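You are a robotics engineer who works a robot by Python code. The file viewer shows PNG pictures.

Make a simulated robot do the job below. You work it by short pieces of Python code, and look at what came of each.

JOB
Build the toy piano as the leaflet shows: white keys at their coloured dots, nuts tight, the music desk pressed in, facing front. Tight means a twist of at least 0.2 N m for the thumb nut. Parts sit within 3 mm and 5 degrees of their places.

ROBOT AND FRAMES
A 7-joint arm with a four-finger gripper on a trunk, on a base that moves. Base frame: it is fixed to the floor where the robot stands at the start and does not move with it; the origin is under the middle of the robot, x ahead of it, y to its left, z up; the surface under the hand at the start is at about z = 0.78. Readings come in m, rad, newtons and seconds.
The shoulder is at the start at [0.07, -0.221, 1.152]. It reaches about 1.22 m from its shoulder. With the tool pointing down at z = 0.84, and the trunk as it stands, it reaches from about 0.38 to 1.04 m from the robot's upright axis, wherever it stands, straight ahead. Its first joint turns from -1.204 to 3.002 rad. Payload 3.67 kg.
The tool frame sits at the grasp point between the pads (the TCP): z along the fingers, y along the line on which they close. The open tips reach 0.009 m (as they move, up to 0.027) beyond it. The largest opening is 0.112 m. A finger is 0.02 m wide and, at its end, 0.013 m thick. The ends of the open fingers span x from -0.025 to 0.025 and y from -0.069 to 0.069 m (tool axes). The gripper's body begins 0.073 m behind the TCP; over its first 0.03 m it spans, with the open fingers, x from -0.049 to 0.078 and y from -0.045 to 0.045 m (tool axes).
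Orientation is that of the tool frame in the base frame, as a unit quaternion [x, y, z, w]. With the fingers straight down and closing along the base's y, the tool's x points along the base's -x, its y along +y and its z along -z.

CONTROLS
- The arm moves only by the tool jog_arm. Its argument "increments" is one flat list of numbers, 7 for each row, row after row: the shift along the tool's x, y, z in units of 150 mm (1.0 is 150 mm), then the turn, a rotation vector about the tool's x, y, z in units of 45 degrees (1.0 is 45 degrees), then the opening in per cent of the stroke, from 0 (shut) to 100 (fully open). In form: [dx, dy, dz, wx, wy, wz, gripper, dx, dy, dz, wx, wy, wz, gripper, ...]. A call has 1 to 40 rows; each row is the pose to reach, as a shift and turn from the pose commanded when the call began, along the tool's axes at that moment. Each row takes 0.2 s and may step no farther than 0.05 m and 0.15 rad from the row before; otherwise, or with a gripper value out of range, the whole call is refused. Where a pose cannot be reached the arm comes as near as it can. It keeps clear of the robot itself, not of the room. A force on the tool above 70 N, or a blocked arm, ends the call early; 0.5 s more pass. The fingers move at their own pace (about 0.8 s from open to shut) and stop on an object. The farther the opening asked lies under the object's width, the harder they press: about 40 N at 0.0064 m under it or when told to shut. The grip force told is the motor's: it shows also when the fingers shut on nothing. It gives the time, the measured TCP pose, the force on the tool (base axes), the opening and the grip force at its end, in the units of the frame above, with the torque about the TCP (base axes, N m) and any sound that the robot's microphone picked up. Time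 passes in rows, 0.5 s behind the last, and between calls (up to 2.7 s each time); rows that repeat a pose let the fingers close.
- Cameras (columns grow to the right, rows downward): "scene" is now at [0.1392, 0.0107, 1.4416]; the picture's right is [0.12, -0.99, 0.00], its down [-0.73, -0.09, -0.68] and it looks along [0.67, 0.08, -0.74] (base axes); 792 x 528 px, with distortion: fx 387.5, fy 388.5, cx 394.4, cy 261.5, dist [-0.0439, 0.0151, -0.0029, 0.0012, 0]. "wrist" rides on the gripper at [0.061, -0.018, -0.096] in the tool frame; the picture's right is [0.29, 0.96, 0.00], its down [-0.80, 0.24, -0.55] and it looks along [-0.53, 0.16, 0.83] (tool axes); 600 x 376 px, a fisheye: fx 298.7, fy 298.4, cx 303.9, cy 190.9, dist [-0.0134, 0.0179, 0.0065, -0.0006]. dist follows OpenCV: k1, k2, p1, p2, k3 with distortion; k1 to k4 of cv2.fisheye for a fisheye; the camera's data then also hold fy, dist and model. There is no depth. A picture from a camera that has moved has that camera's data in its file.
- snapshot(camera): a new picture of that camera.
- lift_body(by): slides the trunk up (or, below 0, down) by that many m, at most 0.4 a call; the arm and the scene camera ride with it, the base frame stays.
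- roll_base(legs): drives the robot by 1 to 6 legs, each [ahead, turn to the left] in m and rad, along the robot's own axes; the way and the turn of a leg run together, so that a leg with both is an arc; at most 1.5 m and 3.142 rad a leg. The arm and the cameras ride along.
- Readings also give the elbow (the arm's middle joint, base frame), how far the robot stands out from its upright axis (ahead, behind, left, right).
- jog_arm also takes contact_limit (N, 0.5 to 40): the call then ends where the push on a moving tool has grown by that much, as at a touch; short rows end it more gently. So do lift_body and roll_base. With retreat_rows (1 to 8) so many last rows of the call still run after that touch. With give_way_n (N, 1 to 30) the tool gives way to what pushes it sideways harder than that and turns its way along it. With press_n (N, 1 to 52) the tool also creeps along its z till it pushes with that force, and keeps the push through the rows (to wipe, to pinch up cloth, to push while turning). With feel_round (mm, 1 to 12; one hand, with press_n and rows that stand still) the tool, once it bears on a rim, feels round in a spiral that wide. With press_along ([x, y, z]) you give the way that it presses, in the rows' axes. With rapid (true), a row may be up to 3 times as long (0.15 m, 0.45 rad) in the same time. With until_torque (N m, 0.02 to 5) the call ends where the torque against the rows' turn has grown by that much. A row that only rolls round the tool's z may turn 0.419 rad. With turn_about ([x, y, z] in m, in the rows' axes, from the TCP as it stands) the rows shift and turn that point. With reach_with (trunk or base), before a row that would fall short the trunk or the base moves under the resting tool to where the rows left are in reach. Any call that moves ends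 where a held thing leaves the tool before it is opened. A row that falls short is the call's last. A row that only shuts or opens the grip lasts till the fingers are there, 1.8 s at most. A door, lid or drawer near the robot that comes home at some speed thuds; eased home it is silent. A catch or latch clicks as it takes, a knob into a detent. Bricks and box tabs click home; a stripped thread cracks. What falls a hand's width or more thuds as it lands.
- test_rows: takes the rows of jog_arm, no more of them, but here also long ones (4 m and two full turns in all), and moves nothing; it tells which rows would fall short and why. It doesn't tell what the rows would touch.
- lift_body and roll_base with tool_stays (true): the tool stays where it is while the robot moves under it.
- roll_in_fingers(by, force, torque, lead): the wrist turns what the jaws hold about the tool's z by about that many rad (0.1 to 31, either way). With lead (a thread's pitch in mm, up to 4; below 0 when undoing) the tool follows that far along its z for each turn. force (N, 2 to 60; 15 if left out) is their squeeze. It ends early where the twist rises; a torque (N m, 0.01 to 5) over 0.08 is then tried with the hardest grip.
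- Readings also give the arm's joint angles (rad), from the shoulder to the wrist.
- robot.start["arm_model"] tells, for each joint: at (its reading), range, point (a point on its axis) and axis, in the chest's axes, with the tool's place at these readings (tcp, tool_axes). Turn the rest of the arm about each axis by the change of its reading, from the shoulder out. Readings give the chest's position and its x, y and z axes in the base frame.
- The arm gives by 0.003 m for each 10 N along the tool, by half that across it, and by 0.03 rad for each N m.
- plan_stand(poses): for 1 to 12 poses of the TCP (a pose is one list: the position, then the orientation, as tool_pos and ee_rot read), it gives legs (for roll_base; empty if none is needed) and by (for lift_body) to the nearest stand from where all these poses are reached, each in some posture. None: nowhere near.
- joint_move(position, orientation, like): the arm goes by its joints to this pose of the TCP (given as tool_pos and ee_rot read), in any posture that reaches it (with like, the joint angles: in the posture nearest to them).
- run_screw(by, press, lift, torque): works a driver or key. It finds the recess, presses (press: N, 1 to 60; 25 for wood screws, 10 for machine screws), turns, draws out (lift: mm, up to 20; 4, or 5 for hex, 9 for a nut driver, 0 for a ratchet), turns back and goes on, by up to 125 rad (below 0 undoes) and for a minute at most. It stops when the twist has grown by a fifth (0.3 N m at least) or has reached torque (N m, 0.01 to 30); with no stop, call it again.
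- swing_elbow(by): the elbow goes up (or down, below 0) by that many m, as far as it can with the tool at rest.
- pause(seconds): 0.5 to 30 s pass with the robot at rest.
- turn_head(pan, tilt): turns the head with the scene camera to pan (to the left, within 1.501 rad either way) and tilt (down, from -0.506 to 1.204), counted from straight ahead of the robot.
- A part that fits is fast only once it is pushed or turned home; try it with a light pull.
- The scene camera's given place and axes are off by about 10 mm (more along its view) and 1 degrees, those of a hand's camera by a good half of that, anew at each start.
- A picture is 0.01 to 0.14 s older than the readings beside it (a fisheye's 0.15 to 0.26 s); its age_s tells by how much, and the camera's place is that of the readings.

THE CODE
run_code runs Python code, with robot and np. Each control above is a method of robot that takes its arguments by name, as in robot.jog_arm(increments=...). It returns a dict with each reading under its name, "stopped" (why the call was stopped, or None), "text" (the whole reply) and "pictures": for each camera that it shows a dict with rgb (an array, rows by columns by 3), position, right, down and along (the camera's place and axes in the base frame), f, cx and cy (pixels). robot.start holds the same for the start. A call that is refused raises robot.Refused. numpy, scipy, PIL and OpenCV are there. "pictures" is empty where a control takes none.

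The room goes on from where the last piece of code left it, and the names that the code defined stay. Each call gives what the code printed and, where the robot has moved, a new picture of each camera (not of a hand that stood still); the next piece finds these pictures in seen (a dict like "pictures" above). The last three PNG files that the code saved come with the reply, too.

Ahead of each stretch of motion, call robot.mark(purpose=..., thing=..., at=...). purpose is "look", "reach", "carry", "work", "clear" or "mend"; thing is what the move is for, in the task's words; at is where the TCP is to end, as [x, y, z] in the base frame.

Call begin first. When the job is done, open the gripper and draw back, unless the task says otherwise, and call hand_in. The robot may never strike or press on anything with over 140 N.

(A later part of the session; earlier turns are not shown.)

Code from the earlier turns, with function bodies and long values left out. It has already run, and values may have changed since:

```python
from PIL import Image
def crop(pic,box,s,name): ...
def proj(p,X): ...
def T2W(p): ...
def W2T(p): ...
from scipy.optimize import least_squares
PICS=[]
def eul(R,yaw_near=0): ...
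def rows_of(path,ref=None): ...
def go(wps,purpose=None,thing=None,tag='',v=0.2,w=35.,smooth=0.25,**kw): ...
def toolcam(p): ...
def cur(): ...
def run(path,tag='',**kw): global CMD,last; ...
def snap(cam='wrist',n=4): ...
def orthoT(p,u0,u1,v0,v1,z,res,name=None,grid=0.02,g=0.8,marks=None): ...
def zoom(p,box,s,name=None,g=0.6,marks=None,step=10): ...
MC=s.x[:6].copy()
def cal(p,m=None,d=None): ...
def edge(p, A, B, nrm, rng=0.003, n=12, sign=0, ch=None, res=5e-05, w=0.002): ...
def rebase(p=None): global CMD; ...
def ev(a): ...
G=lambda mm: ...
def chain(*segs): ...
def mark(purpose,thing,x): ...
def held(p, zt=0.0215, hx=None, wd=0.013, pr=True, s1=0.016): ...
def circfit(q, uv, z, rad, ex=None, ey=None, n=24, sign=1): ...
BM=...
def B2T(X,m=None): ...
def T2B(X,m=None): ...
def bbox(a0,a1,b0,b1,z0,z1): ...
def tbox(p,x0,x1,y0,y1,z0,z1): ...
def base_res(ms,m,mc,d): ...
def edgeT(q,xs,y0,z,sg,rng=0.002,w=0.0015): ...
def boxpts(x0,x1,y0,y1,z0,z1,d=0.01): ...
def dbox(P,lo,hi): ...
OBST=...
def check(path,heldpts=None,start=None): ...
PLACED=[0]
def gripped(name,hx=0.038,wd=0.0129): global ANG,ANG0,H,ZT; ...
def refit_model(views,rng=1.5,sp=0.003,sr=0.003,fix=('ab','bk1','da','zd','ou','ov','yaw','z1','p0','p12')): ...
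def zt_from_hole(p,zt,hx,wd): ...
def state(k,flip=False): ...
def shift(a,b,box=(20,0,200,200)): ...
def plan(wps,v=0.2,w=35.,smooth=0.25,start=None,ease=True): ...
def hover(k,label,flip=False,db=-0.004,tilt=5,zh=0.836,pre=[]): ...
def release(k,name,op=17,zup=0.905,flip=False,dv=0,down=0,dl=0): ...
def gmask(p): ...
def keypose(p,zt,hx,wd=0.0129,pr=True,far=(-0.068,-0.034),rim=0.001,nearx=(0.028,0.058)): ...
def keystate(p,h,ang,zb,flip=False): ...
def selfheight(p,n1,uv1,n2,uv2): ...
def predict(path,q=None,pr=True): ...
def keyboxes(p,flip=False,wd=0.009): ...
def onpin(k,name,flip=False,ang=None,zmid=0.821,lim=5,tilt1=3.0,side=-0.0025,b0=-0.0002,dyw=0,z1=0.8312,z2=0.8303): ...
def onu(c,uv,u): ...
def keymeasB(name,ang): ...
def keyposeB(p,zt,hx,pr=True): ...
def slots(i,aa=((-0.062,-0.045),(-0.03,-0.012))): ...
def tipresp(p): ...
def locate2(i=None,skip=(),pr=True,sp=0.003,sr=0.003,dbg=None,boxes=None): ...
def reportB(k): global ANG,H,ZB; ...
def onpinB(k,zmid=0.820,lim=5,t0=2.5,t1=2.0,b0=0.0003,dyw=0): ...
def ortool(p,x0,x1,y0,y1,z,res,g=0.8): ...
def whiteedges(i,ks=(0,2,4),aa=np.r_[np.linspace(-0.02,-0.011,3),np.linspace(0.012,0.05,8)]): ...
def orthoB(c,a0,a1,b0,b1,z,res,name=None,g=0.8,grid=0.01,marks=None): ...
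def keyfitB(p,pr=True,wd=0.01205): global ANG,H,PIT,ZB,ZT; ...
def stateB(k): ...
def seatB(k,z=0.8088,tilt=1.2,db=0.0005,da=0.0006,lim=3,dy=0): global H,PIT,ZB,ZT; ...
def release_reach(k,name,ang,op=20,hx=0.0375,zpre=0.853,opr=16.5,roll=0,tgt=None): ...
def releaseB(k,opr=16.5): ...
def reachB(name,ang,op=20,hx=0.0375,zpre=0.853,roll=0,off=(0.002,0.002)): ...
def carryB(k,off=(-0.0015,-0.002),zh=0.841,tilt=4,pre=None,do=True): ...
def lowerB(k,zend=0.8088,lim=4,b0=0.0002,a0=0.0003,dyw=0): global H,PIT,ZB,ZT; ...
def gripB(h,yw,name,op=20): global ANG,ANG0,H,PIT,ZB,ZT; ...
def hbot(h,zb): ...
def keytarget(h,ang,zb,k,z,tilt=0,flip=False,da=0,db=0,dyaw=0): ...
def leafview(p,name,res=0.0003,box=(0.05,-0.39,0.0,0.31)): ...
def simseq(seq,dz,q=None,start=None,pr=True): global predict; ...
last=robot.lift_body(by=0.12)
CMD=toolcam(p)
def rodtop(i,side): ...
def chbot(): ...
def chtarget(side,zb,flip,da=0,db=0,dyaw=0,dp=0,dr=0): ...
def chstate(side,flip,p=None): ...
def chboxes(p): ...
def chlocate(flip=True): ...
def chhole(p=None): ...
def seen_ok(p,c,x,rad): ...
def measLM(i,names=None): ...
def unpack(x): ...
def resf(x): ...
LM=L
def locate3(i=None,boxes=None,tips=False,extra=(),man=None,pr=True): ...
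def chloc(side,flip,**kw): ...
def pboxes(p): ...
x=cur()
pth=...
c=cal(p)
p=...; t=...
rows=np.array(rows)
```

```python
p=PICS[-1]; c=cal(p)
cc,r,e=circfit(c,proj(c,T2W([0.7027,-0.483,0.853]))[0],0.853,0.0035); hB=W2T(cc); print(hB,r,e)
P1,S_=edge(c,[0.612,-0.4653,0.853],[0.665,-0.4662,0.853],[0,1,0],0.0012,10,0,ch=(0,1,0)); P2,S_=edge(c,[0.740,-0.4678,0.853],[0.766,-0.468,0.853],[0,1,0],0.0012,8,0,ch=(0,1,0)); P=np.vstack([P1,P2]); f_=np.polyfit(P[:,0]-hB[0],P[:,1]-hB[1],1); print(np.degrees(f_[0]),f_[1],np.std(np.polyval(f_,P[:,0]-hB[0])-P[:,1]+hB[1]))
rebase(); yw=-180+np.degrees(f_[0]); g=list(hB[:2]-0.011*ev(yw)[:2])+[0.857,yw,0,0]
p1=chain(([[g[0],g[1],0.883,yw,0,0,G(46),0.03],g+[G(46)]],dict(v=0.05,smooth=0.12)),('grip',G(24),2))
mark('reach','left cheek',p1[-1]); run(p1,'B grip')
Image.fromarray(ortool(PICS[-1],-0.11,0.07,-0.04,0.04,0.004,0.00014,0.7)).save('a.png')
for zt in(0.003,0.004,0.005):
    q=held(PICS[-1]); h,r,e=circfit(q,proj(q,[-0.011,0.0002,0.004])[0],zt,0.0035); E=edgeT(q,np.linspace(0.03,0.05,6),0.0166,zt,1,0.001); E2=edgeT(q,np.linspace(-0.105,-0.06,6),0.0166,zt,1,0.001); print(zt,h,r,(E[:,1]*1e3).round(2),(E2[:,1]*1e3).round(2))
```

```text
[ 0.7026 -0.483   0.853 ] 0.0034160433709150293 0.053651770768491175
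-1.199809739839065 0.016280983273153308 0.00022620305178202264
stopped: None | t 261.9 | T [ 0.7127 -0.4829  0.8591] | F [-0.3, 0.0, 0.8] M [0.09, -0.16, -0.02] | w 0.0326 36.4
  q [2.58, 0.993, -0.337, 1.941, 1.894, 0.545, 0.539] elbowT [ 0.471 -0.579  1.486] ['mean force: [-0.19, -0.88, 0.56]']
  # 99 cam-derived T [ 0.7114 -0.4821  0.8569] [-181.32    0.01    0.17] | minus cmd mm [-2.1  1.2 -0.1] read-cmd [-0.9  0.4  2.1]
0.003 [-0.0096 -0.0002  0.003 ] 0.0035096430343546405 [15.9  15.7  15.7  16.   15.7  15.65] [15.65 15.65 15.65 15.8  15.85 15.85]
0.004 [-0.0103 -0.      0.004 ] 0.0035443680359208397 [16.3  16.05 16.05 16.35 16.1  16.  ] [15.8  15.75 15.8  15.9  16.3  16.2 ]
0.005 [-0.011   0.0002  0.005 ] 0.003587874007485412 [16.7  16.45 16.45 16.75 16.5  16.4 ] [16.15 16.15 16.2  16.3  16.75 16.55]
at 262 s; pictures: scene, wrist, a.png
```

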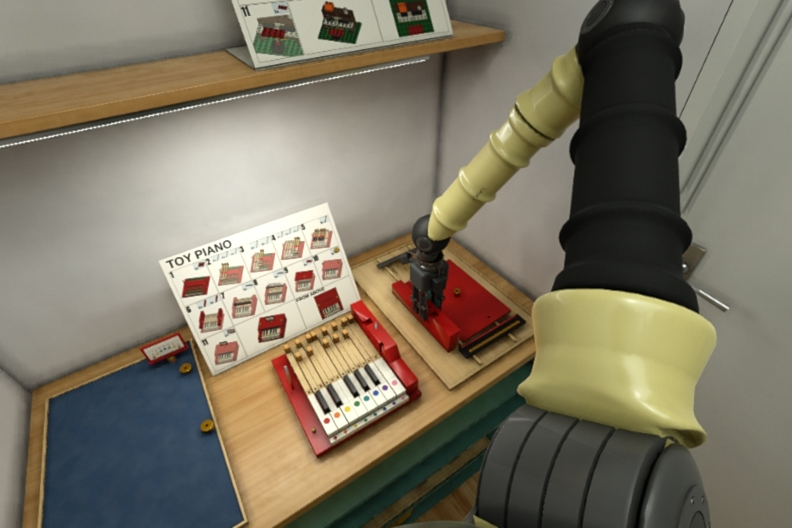

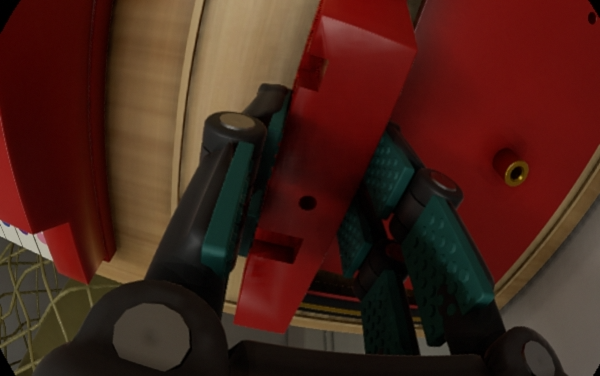

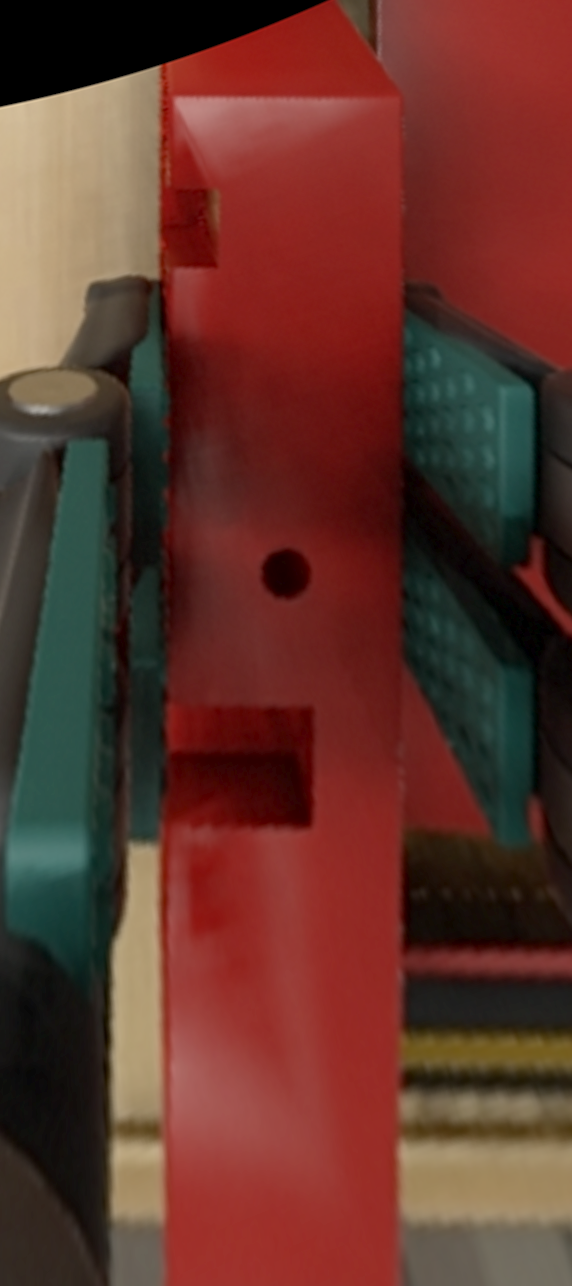

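```python
CH=dict(h=np.array([-0.0118,0.0005,0.0062]),ang=0.05,pit=0.0,ht=0.0695)
CPTS=np.vstack([boxpts(-0.116,0.057,-0.017,0.017,0.006,0.076),boxpts(0.057,0.146,-0.017,0.017,0.04,0.076)])
PICS[-1]['d']=np.r_[T2W([0.0008,-0.0004,0.001]),0,0,0]; rebase(); x=cur(); tg=chtarget(1,0.892,False); tg[0]-=0.0005; tg[1]-=0.0005
wp=[[x[0],x[1],0.90,x[3],0,0,None,0.1],[x[0]-0.005,x[1]+0.02,0.975,x[3]+10,0,0,None],[0.69,-0.29,0.985,-92,0,0,None],[tg[0],tg[1],0.982,tg[3],tg[4],0,None],tg+[None,0.06]]
pth=plan(wp,v=0.15,w=39,smooth=0.25); check(pth,CPTS); predict(pth); print(tg); print(robot.test_rows(increments=rows_of(pth,CMD))['text'])
```

```text
rows 31 clearance mm: {'held-rodL': (6, 31.0), 'held-rodR': (18, 10.7), 'held-cheekR': (36, 7.8)}
elbow end [ 0.585 -0.442  1.506] min v -0.583 max u 0.585 q end [ 2.29  0.73  0.46  2.15  1.76  0.84 -1.8 ] limit margin [0.1  1.13 2.1  0.3  0.88 1.15 1.2 ]
[np.float64(0.713728092143025), np.float64(-0.10233055895226127), np.float64(0.9677), np.float64(-2.2525576830651692), 0.0, 0]
every row is in reach
at 262 s; pictures: scene, wrist
```

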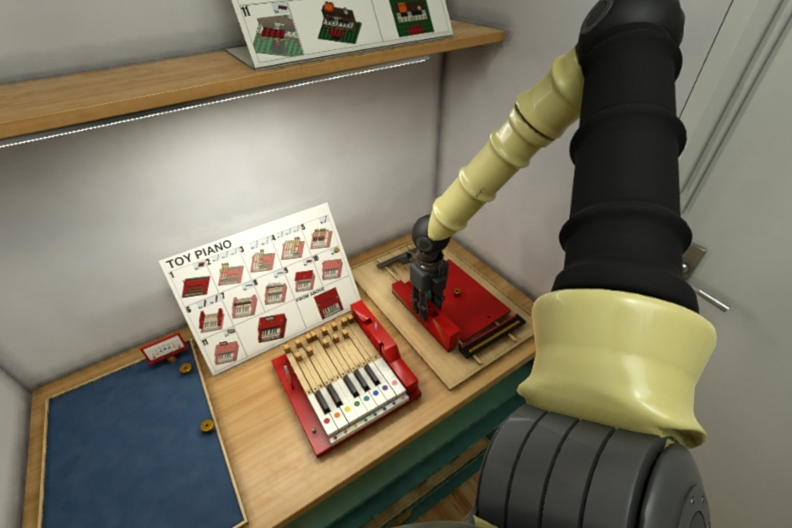

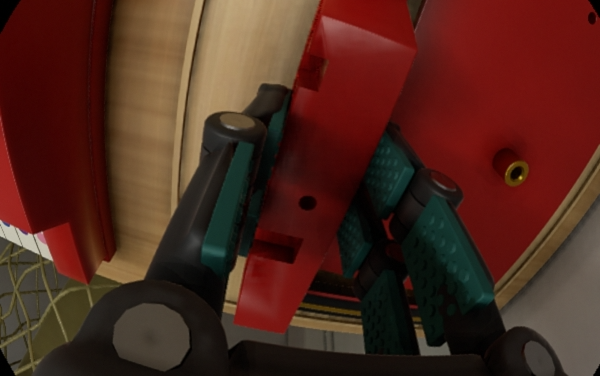

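```python
mark('carry','left cheek',pth[-1]); run(pth,'B hover'); zoom(PICS[-1],(0,0,600,376),2.5,'a.png',0.7,None,0); crop(snap('scene',8),(240,290,440,470),6,'b.png')
```

```text
stopped: None | t 268.3 | T [ 0.7155 -0.1042  0.9667] | F [-0.6, -0.3, -2.2] M [0.02, 0.03, -0.01] | w 0.0326 36.0
  q [2.283, 0.728, 0.452, 2.15, 1.761, 0.826, -1.794] elbowT [ 0.586 -0.438  1.509] []
  # 100 cam-derived T [ 0.7161 -0.1034  0.9658] [-2.52  0.06 -0.07] | minus cmd mm [ 2.4 -1.1 -1.9] read-cmd [ 1.7 -1.9 -1. ]
at 268 s; pictures: scene, wrist, a.png, b.png
```

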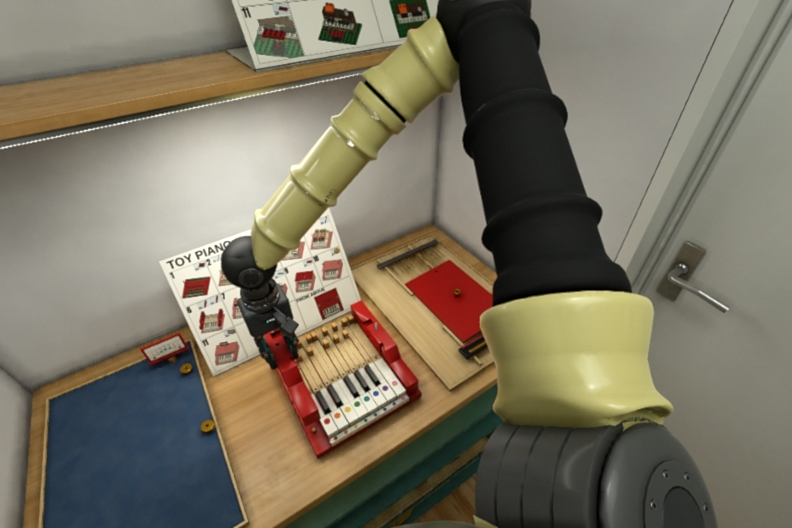

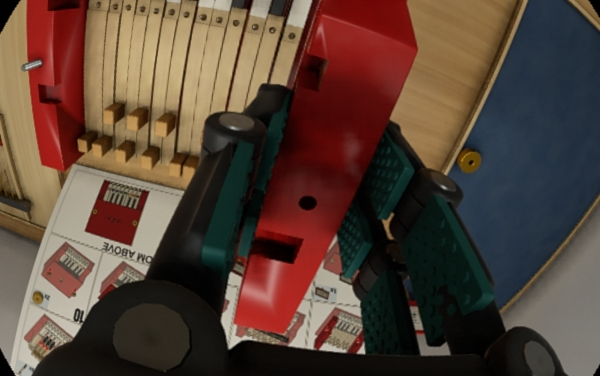

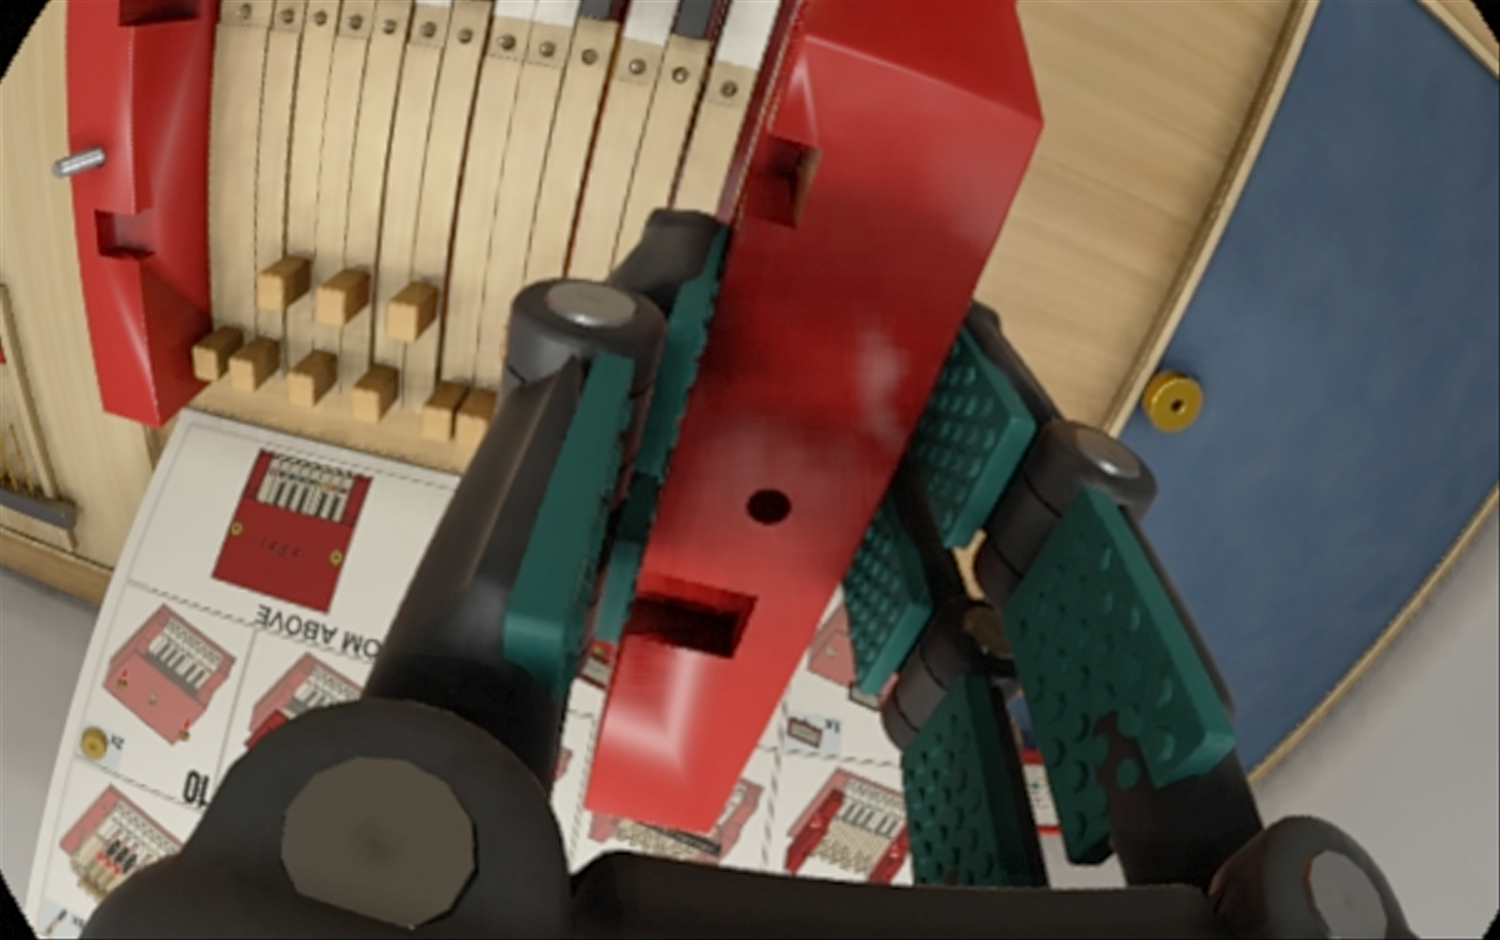

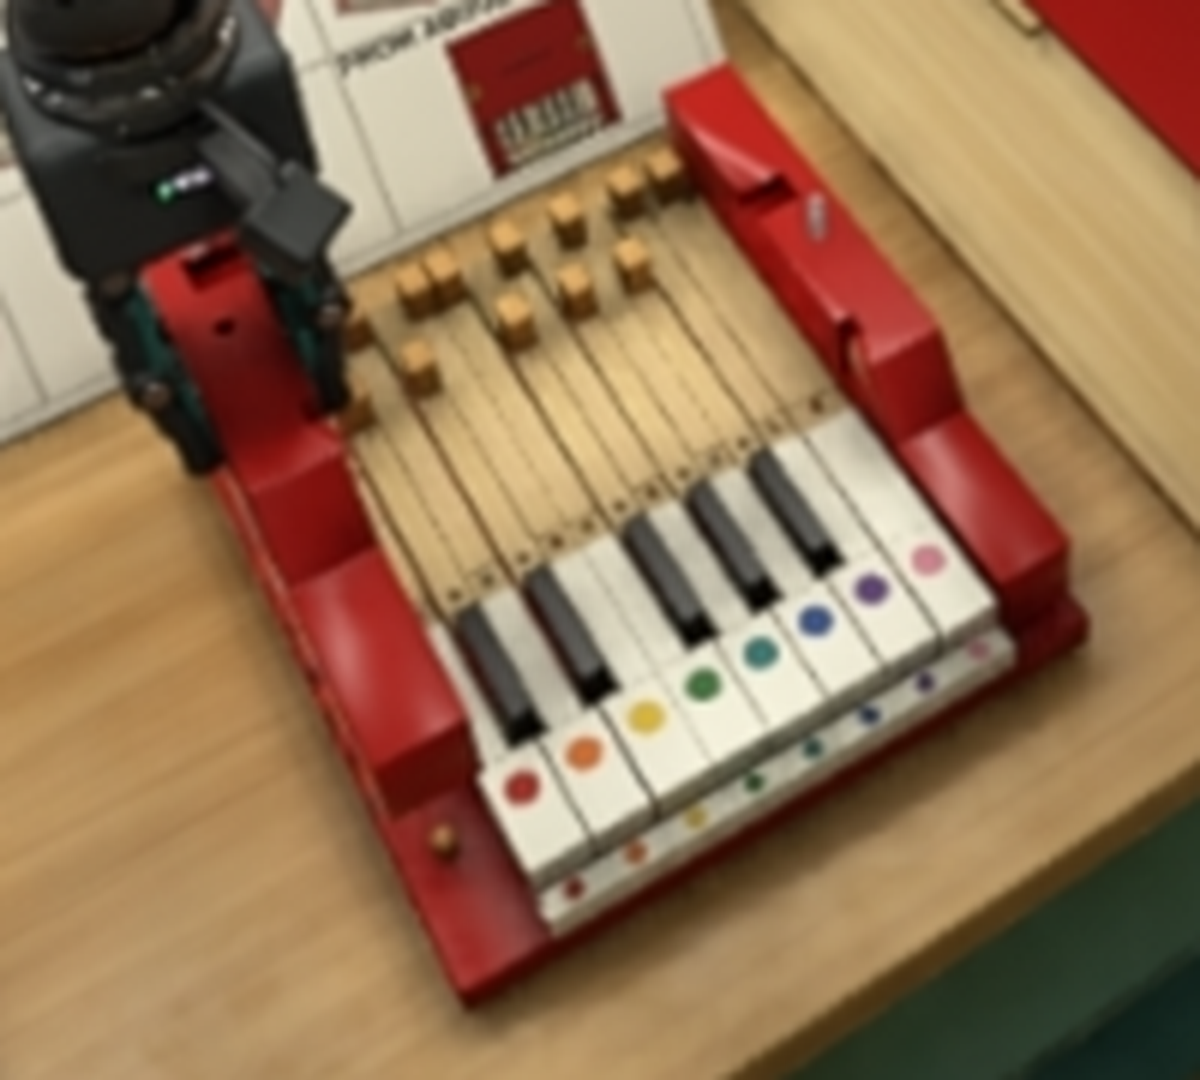

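```python
def pboxes(p): return keyboxes(p,True,0.009)+[bbox(-0.022,0.15,-0.132,-0.098,0.7936,0.865),bbox(-0.111,-0.02,-0.132,-0.098,0.7936,0.83)]
def chboxesB(p): return pboxes(p)+[tbox(p,-0.118,0.06,-0.018,0.018,0.003,0.077),tbox(p,0.05,0.15,-0.018,0.018,0.037,0.077)]
p=PICS[-1]; p['placed']=list(PLACED); p['holding']=False; p['boxes']=chboxesB; ms=locate2(boxes=chboxesB(p)[-2:]); chstate(1,False)
c=cal(p); uv=proj(c,T2W(LM['rodR']))[0]; print(uv); zoom(p,(10,48,50,80),22,'a.png',0.9,[uv],5)
tips=proj(c,T2W(B2T([[0,BM['p%d'%k],BM['zp']] for k in range(13)]))); zoom(p,(170,0,320,60),10,'b.png',0.9,tips,10)
orthoB(c,-0.03,0.15,-0.14,0.12,0.8227,0.0002,'c.png')
q=held(p); print(circfit(q,proj(q,CH['h'])[0],CH['h'][2],0.0035))
```

```text
located2: edges 0 tips [np.int64(1), np.int64(2), np.int64(4), np.int64(5), np.int64(8), np.int64(9), np.int64(10), np.int64(12)] mad 0.11 tip res [0.2 0.1 0.2 0.1 0.1 0.2 0.5 0.9] 
  true [ 0.7169 -0.1016  0.9683] [-2.58  0.06 -0.05] d [0.8 1.8 2.5] [-0.02 -0.   -0.06] true-cmd [3.2 0.7 0.6]
>> hole bottom off rod [2.77 0.32] top [2.69 0.26] z bottom 0.8926 yaw -0.33 pitch 0.06 roll -0.05 dowel off 1.03
[21.5587 68.2768]
(array([-0.0118,  0.0005,  0.0062]), np.float64(0.0035339818958285574), np.float64(0.04469432756917065))
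at 268 s; pictures: a.png, b.png, c.png
```

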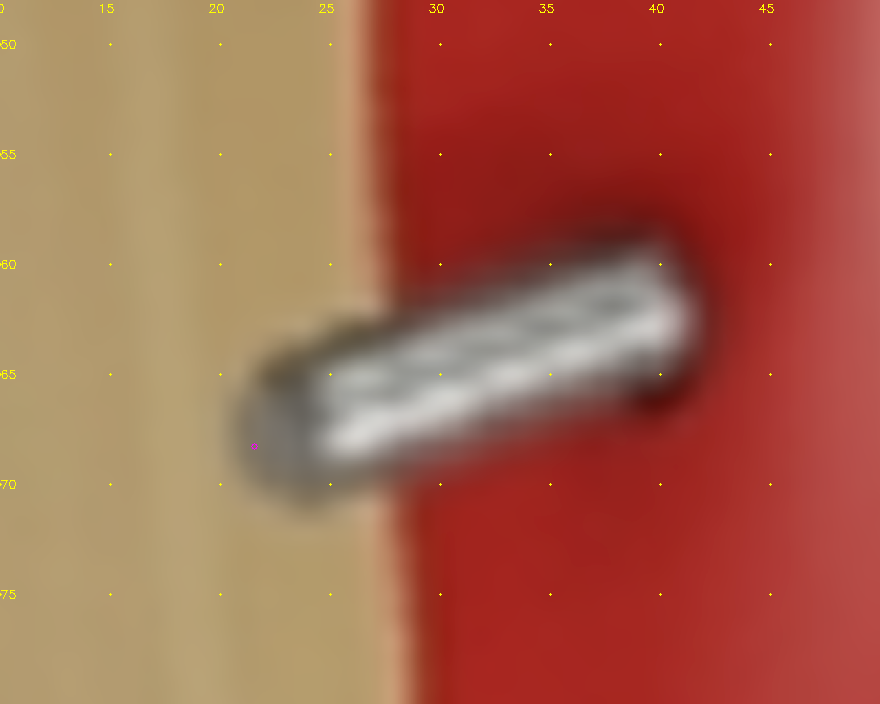

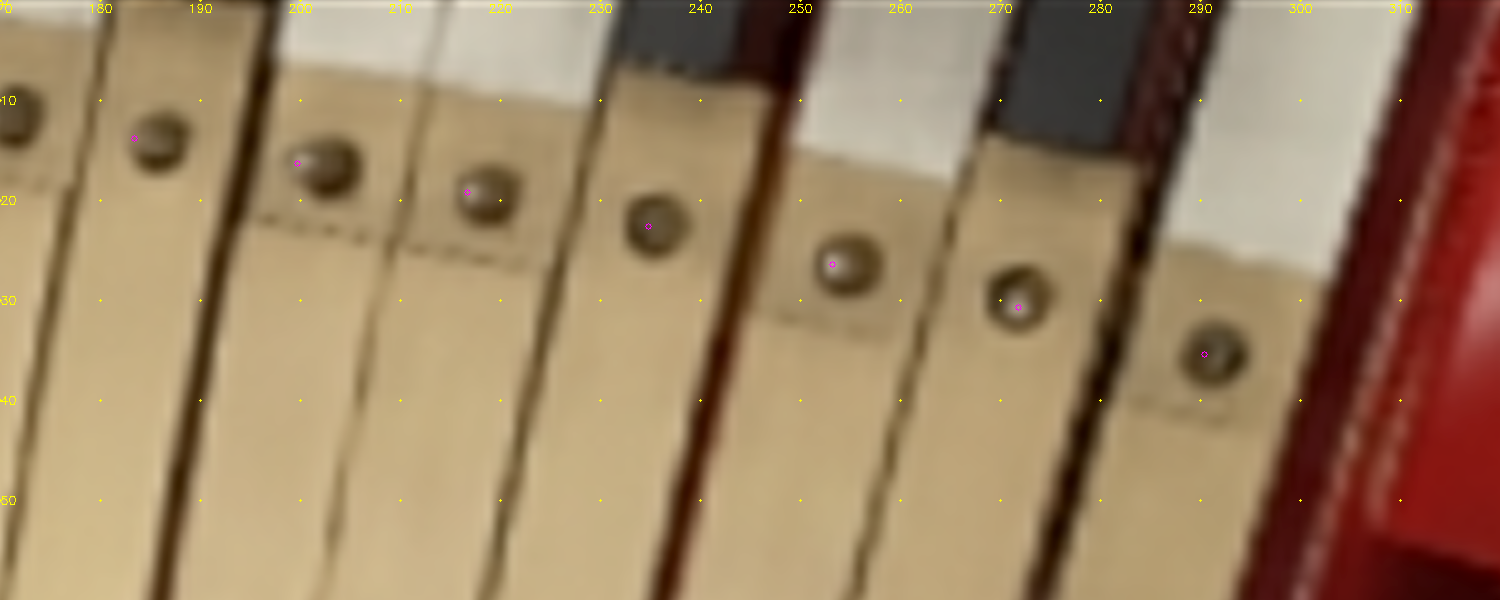

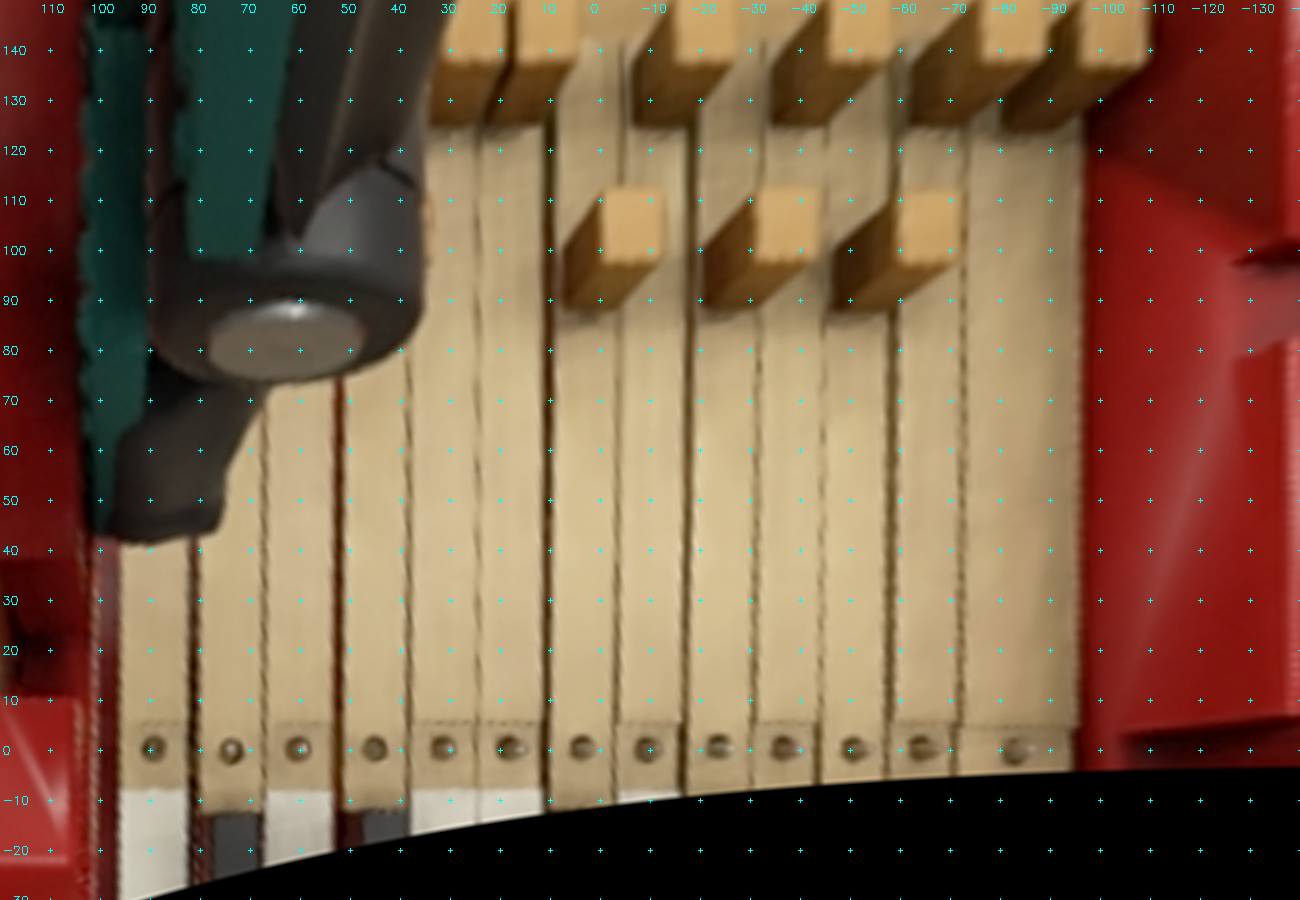

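```python
def locB(rod=None,pr=True):
    p=PICS[-1]; p['placed']=list(PLACED); p['holding']=False; p['boxes']=chboxesB; ms=locate2(boxes=chboxesB(p)[-2:],pr=pr)
    if rod is not None:
        p['d']=least_squares(lambda d:np.r_[base_res(ms,BM,MC,d)/0.3,(proj(cal(p,MC,d),T2W(LM['rodR']))[0]-rod)/0.3,d[:3]/0.003,d[3:]/0.003],p['d'],x_scale=1e-3,loss='soft_l1').x; print(W2T(p['d'][:3]),np.degrees(W2T(p['d'][3:])))
    print('F',W2T(last['force']).round(1),'M',W2T(last['moment']).round(2)); return chstate(1,False)
locB((22.5,67.8)); rebase()
w1=chtarget(1,0.890,False,da=0.0001,db=-0.0002,dyaw=0.0); w2=chtarget(1,0.872,False,da=0.0001,db=-0.0002,dyaw=0.0)
go([w1+[None,0.012],w2+[None]],'carry','left cheek onto its rod',tag='B on rod',v=0.02,smooth=0.08,contact_limit=6); locB()
c=cal(PICS[-1]); uv=proj(c,T2W(LM['rodR']))[0]; print(uv); orthoB(c,-0.03,0.15,-0.14,0.12,0.8227,0.0002,'c.png');
```

```text
located2: edges 0 tips [np.int64(1), np.int64(2), np.int64(4), np.int64(5), np.int64(8), np.int64(9), np.int64(10), np.int64(12)] mad 0.11 tip res [0.2 0.1 0.2 0.1 0.1 0.2 0.5 0.9] 
  true [ 0.7169 -0.1016  0.9683] [-2.58  0.06 -0.05] d [0.8 1.8 2.5] [-0.02 -0.   -0.06] true-cmd [3.2 0.7 0.6]
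[0.0007 0.0022 0.0033] [-0.0694 -0.0082 -0.0427]
F [-0.7 -0.1 -2.2] M [ 0.03  0.02 -0.01]
>> hole bottom off rod [2.67 0.59] top [2.58 0.6 ] z bottom 0.8934 yaw -0.31 pitch 0.07 roll 0.00 dowel off 1.26
stopped: None | t 270.2 | T [ 0.7123 -0.104   0.9456] | F [0.9, 1.2, -3.4] M [-0.03, -0.08, -0.02] | w 0.0326 35.6
  q [2.246, 0.714, 0.445, 2.147, 1.724, 0.798, -1.773] elbowT [ 0.597 -0.432  1.503] []
  # 101 cam-derived T [ 0.7148 -0.1029  0.9442] [-1.98 -0.02  0.12] | minus cmd mm [ 0.5 -0.8 -3.5] read-cmd [-2.  -2.  -2.1]
located2: edges 0 tips [np.int64(0), np.int64(1), np.int64(2), np.int64(3), np.int64(4), np.int64(5), np.int64(6), np.int64(7), np.int64(8), np.int64(9), np.int64(10), np.int64(11), np.int64(12)] mad 0.12 tip res [0.2 0.2 0.2 0.  0.3 0.3 0.2 0.2 0.4 0.  0.6 0.2 0.3] 
  true [ 0.7142 -0.1011  0.9462] [-1.97 -0.03  0.19] d [-0.6  1.8  2. ] [-0.06  0.01  0.02] true-cmd [-0.1  1.  -1.5]
F [ 1.2  0.9 -3.4] M [-0.05 -0.07 -0.02]
>> hole bottom off rod [-0.08  0.56] top [-0.05  0.79] z bottom 0.8705 yaw 0.28 pitch -0.03 roll 0.19 dowel off -0.04
[ 1.2764 76.3604]
at 270 s; pictures: scene, wrist, c.png
```

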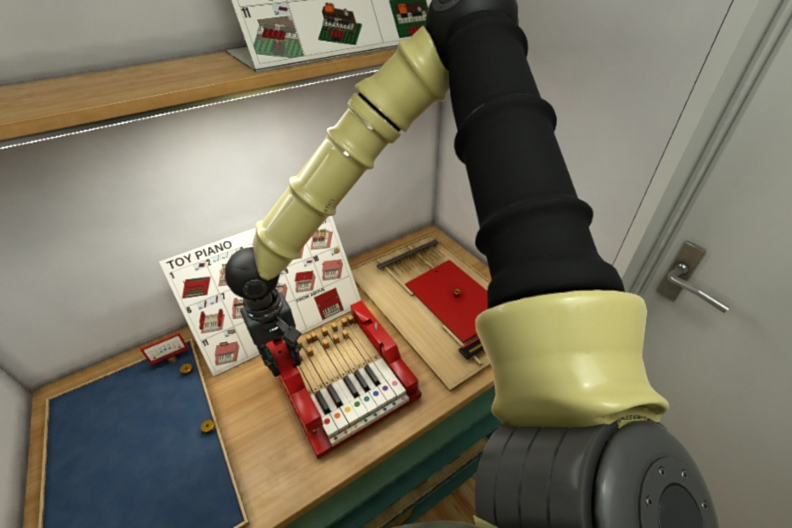

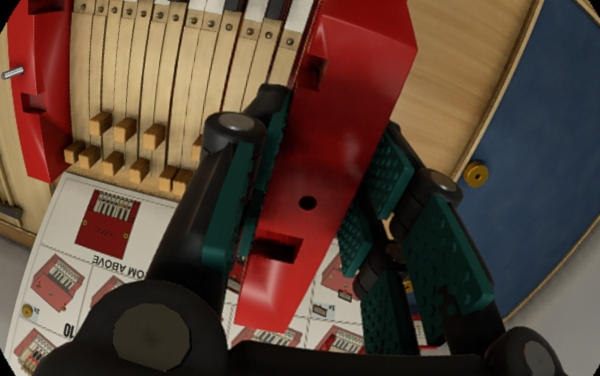

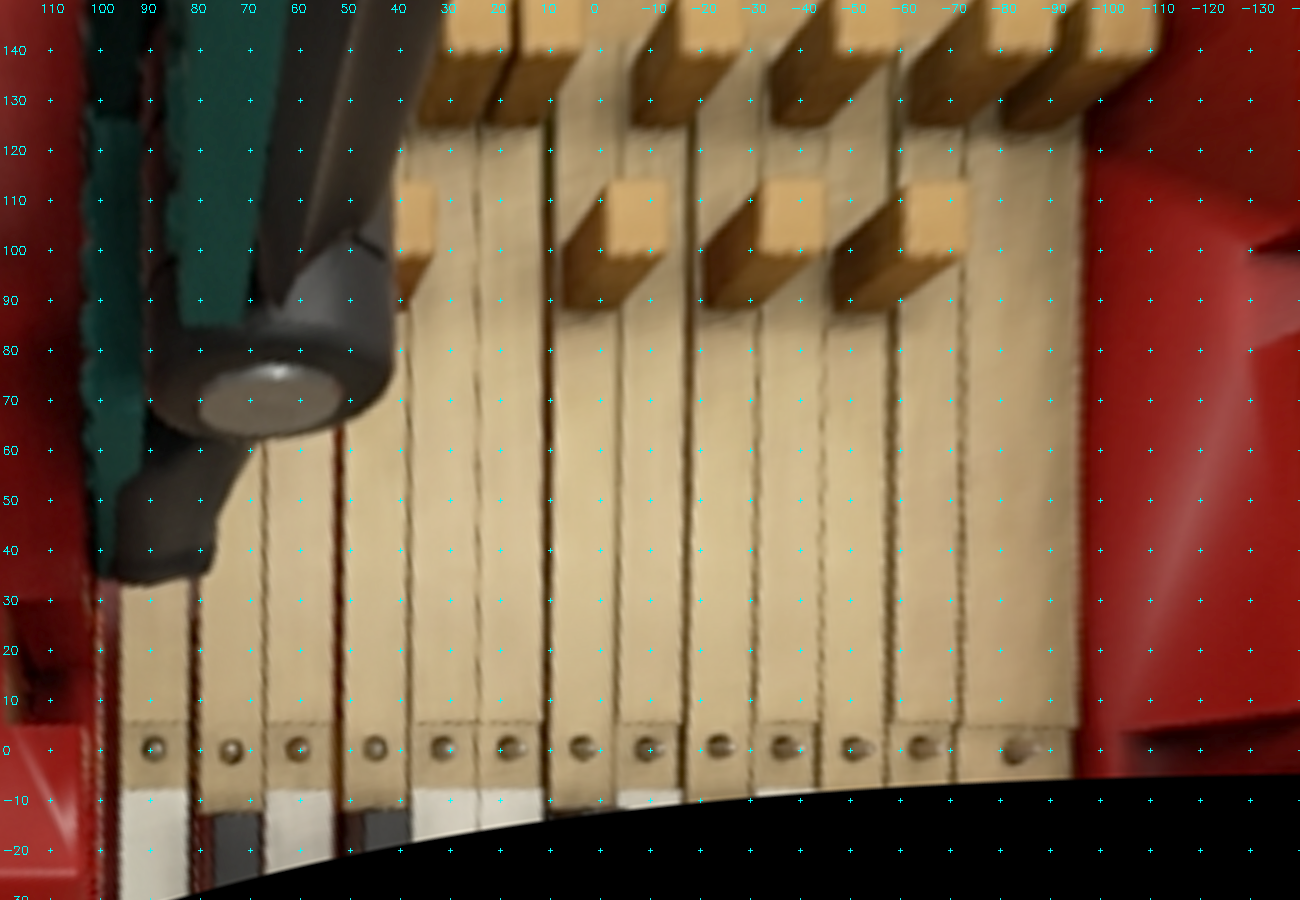

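```python
rebase()
w1=chtarget(1,0.86,False,da=0.0002,db=0.0005,dyaw=0.15); w2=chtarget(1,0.815,False,da=0.0002,db=0.0005,dyaw=0.15); w3=chtarget(1,0.790,False,da=0.0002,db=0.0005,dyaw=0.15)
go([w1+[None],w2+[None],w3+[None,0.018]],'carry','left cheek down onto its dowel',tag='B seat',v=0.025,smooth=0.08,contact_limit=12); locB()
crop(snap('scene',8),(240,290,440,470),6,'b.png')
```

```text
stopped: stopped in row 20: the force on the tool changed by as much as was asked; the commanded pose now lies on the row's line, as far along as the tool got | t 274.8 | T [ 0.714  -0.1048  0.8705] | F [0.4, 0.0, -3.3] M [0.02, -0.01, -0.01] | w 0.0326 36.7
  q [2.117, 0.663, 0.417, 2.1, 1.611, 0.696, -1.691] elbowT [ 0.629 -0.402  1.459] []
time_s: 274.8
tool_pos: [0.7144, 0.1023, 0.8705]
ee_rot: [-0.126, 0.992, -0.001, 0.0]
force: [0.4, 0.0, -3.3]
moment: [0.02, -0.01, -0.01]
gripper_width: 0.0326
gripper_force: 36.7
joint angles: [2.117, 0.663, 0.417, 2.1, 1.611, 0.696, -1.691]
elbow: [0.7175, -0.2066, 1.459]
joints allow a turn about the tool's z of: [5.585, -1.222]
trunk travel left (down, up): [-0.72, 0.12]
robot x, y, heading: [0.0613, 0.018, 0.54]
stands out: [0.664, 0.28, 0.3, 0.627]
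chest position: [0.0629, 0.016, 1.2706]
chest axes: [[0.856, 0.517, -0.0002], [-0.517, 0.856, 0.0005], [0.0004, -0.0004, 1.0]]
head pan, tilt: [-0.852, 0.7]
stopped in row 20: the force on the tool changed by as much as was asked; the commanded pose now lies on the row's line, as far along as the tool got
  # 102 cam-derived T [ 0.7136 -0.1033  0.8698] [-2.    0.05  0.07] | minus cmd mm [0. 0. 0.] read-cmd [ 0.4 -1.5  0.7]
located2: edges 0 tips [np.int64(0), np.int64(1), np.int64(2), np.int64(3), np.int64(4), np.int64(5), np.int64(6), np.int64(7), np.int64(8), np.int64(9), np.int64(10)] mad 0.08 tip res [0.1 0.1 0.1 0.  0.  0.  0.2 0.2 0.1 0.3 0.3] 
  true [ 0.7145 -0.1014  0.8699] [-2.04  0.06  0.06] d [0.9 2.  0.1] [ 0.   -0.   -0.04] true-cmd [0.9 2.  0.1]
F [ 0.4 -0.1 -3.3] M [ 0.02 -0.02 -0.01]
>> hole bottom off rod [0.32 0.45] top [0.25 0.52] z bottom 0.7942 yaw 0.21 pitch 0.06 roll 0.06 dowel off -0.01
at 275 s; pictures: scene, wrist, b.png
```

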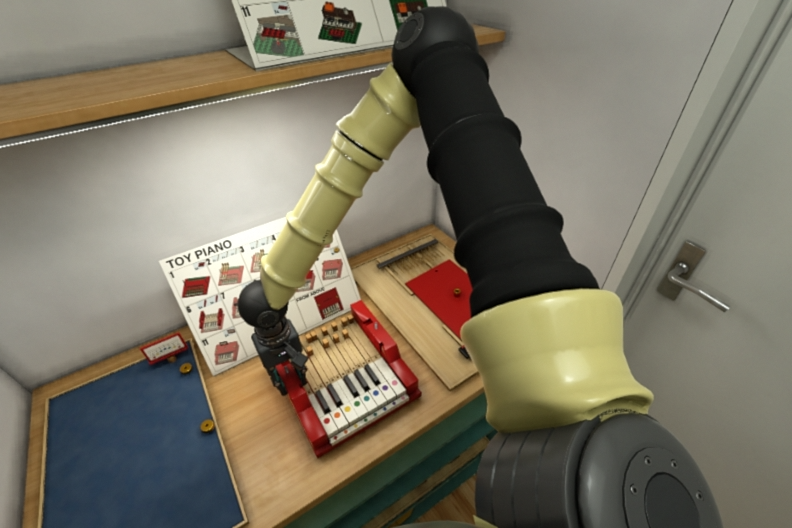

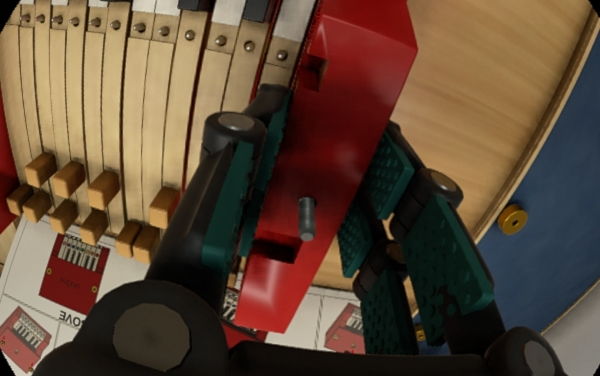

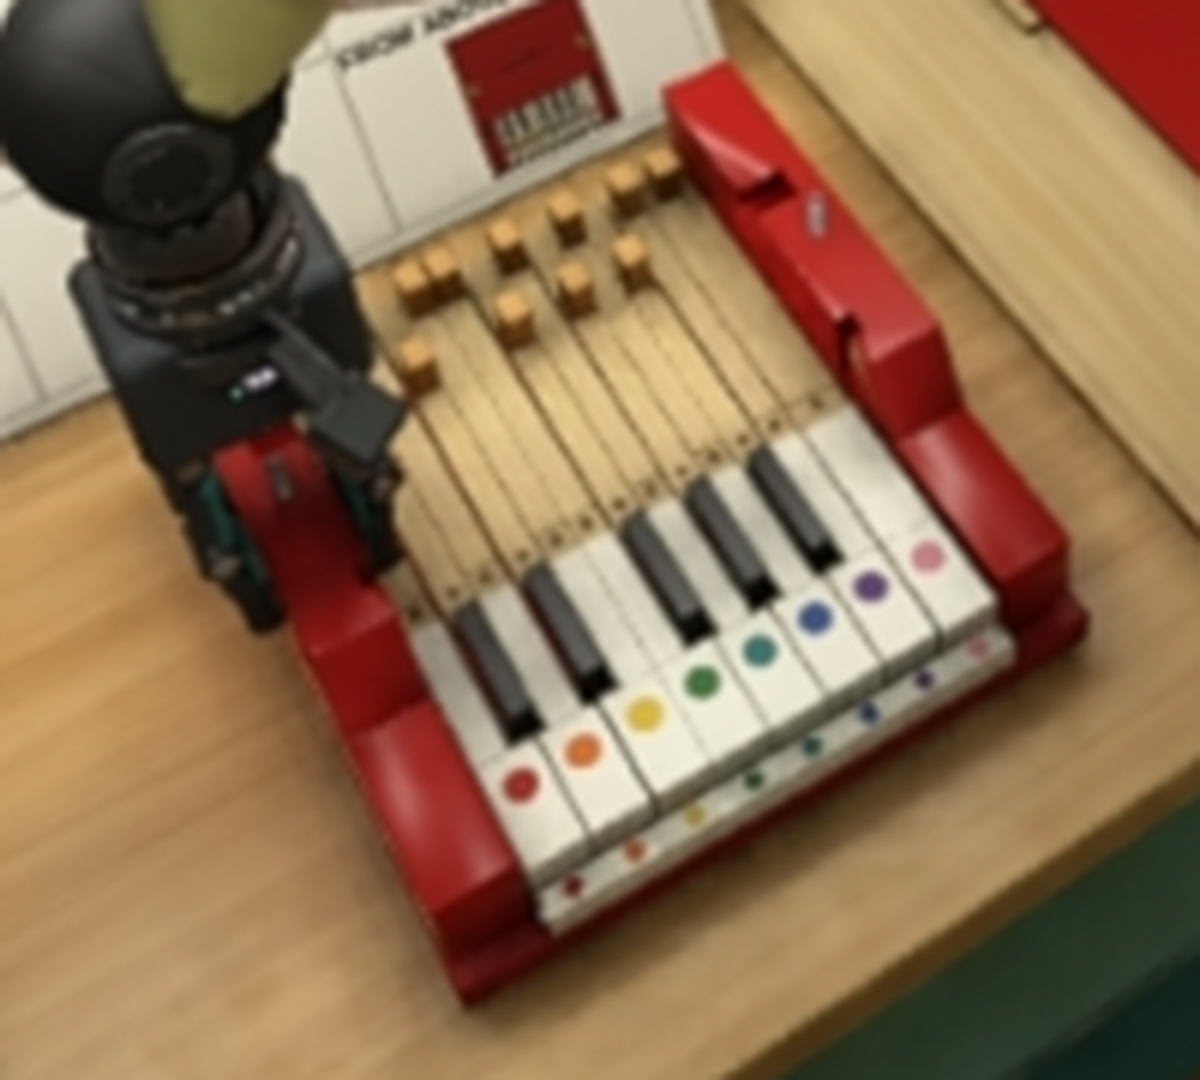

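```python
rebase(); x=cur()
pth=chain(('grip',G(43),1),([[x[0],x[1],0.93,None,0,0,G(43)]],dict(v=0.12,smooth=0.15)))
mark('clear','left cheek',pth[-1]); run(pth,'B done')
def pboxes(p): return keyboxes(p,True,0.009)+[bbox(-0.022,0.15,s*0.115-0.017,s*0.115+0.017,0.7936,0.865) for s in(-1,1)]+[bbox(-0.111,-0.02,s*0.115-0.017,s*0.115+0.017,0.7936,0.83) for s in(-1,1)]
p=PICS[-1]; p['placed']=list(PLACED); p['holding']=False; p['boxes']=pboxes; ms=locate2()
orthoB(cal(p),-0.03,0.11,0.06,0.145,0.8645,0.00012,'a.png')
zoom(PICS[88],(415,120,600,270),8,'b.png',0.55,None,10); zoom(PICS[86],(380,85,600,245),7,'c.png',0.55,None,10);
```

```text
stopped: None | t 276.6 | T [ 0.7135 -0.1026  0.9314] | F [0.6, -0.3, 0.1] M [-0.01, -0.01, 0.03] | w 0.0429 0.1
  q [2.225, 0.7, 0.433, 2.138, 1.707, 0.771, -1.761] elbowT [ 0.603 -0.424  1.494] []
  # 103 cam-derived T [ 0.7147 -0.1028  0.9292] [-1.92 -0.09  0.09] | minus cmd mm [ 0.2 -1.4 -0.8] read-cmd [-1.  -1.2  1.4]
located2: edges 0 tips [np.int64(0), np.int64(1), np.int64(2), np.int64(3), np.int64(4), np.int64(5), np.int64(6), np.int64(7), np.int64(8), np.int64(9), np.int64(10), np.int64(11), np.int64(12)] mad 0.22 tip res [0.4 0.3 0.2 0.  0.3 0.3 0.4 0.5 0.5 0.2 0.2 0.6 0.9] 
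  true [ 0.7151 -0.1005  0.9291] [-1.98 -0.11  0.28] d [ 0.3  2.3 -0.1] [-0.19  0.02 -0.07] true-cmd [ 0.6  0.9 -0.9]
at 277 s; pictures: scene, wrist, a.png, b.png, c.png
```

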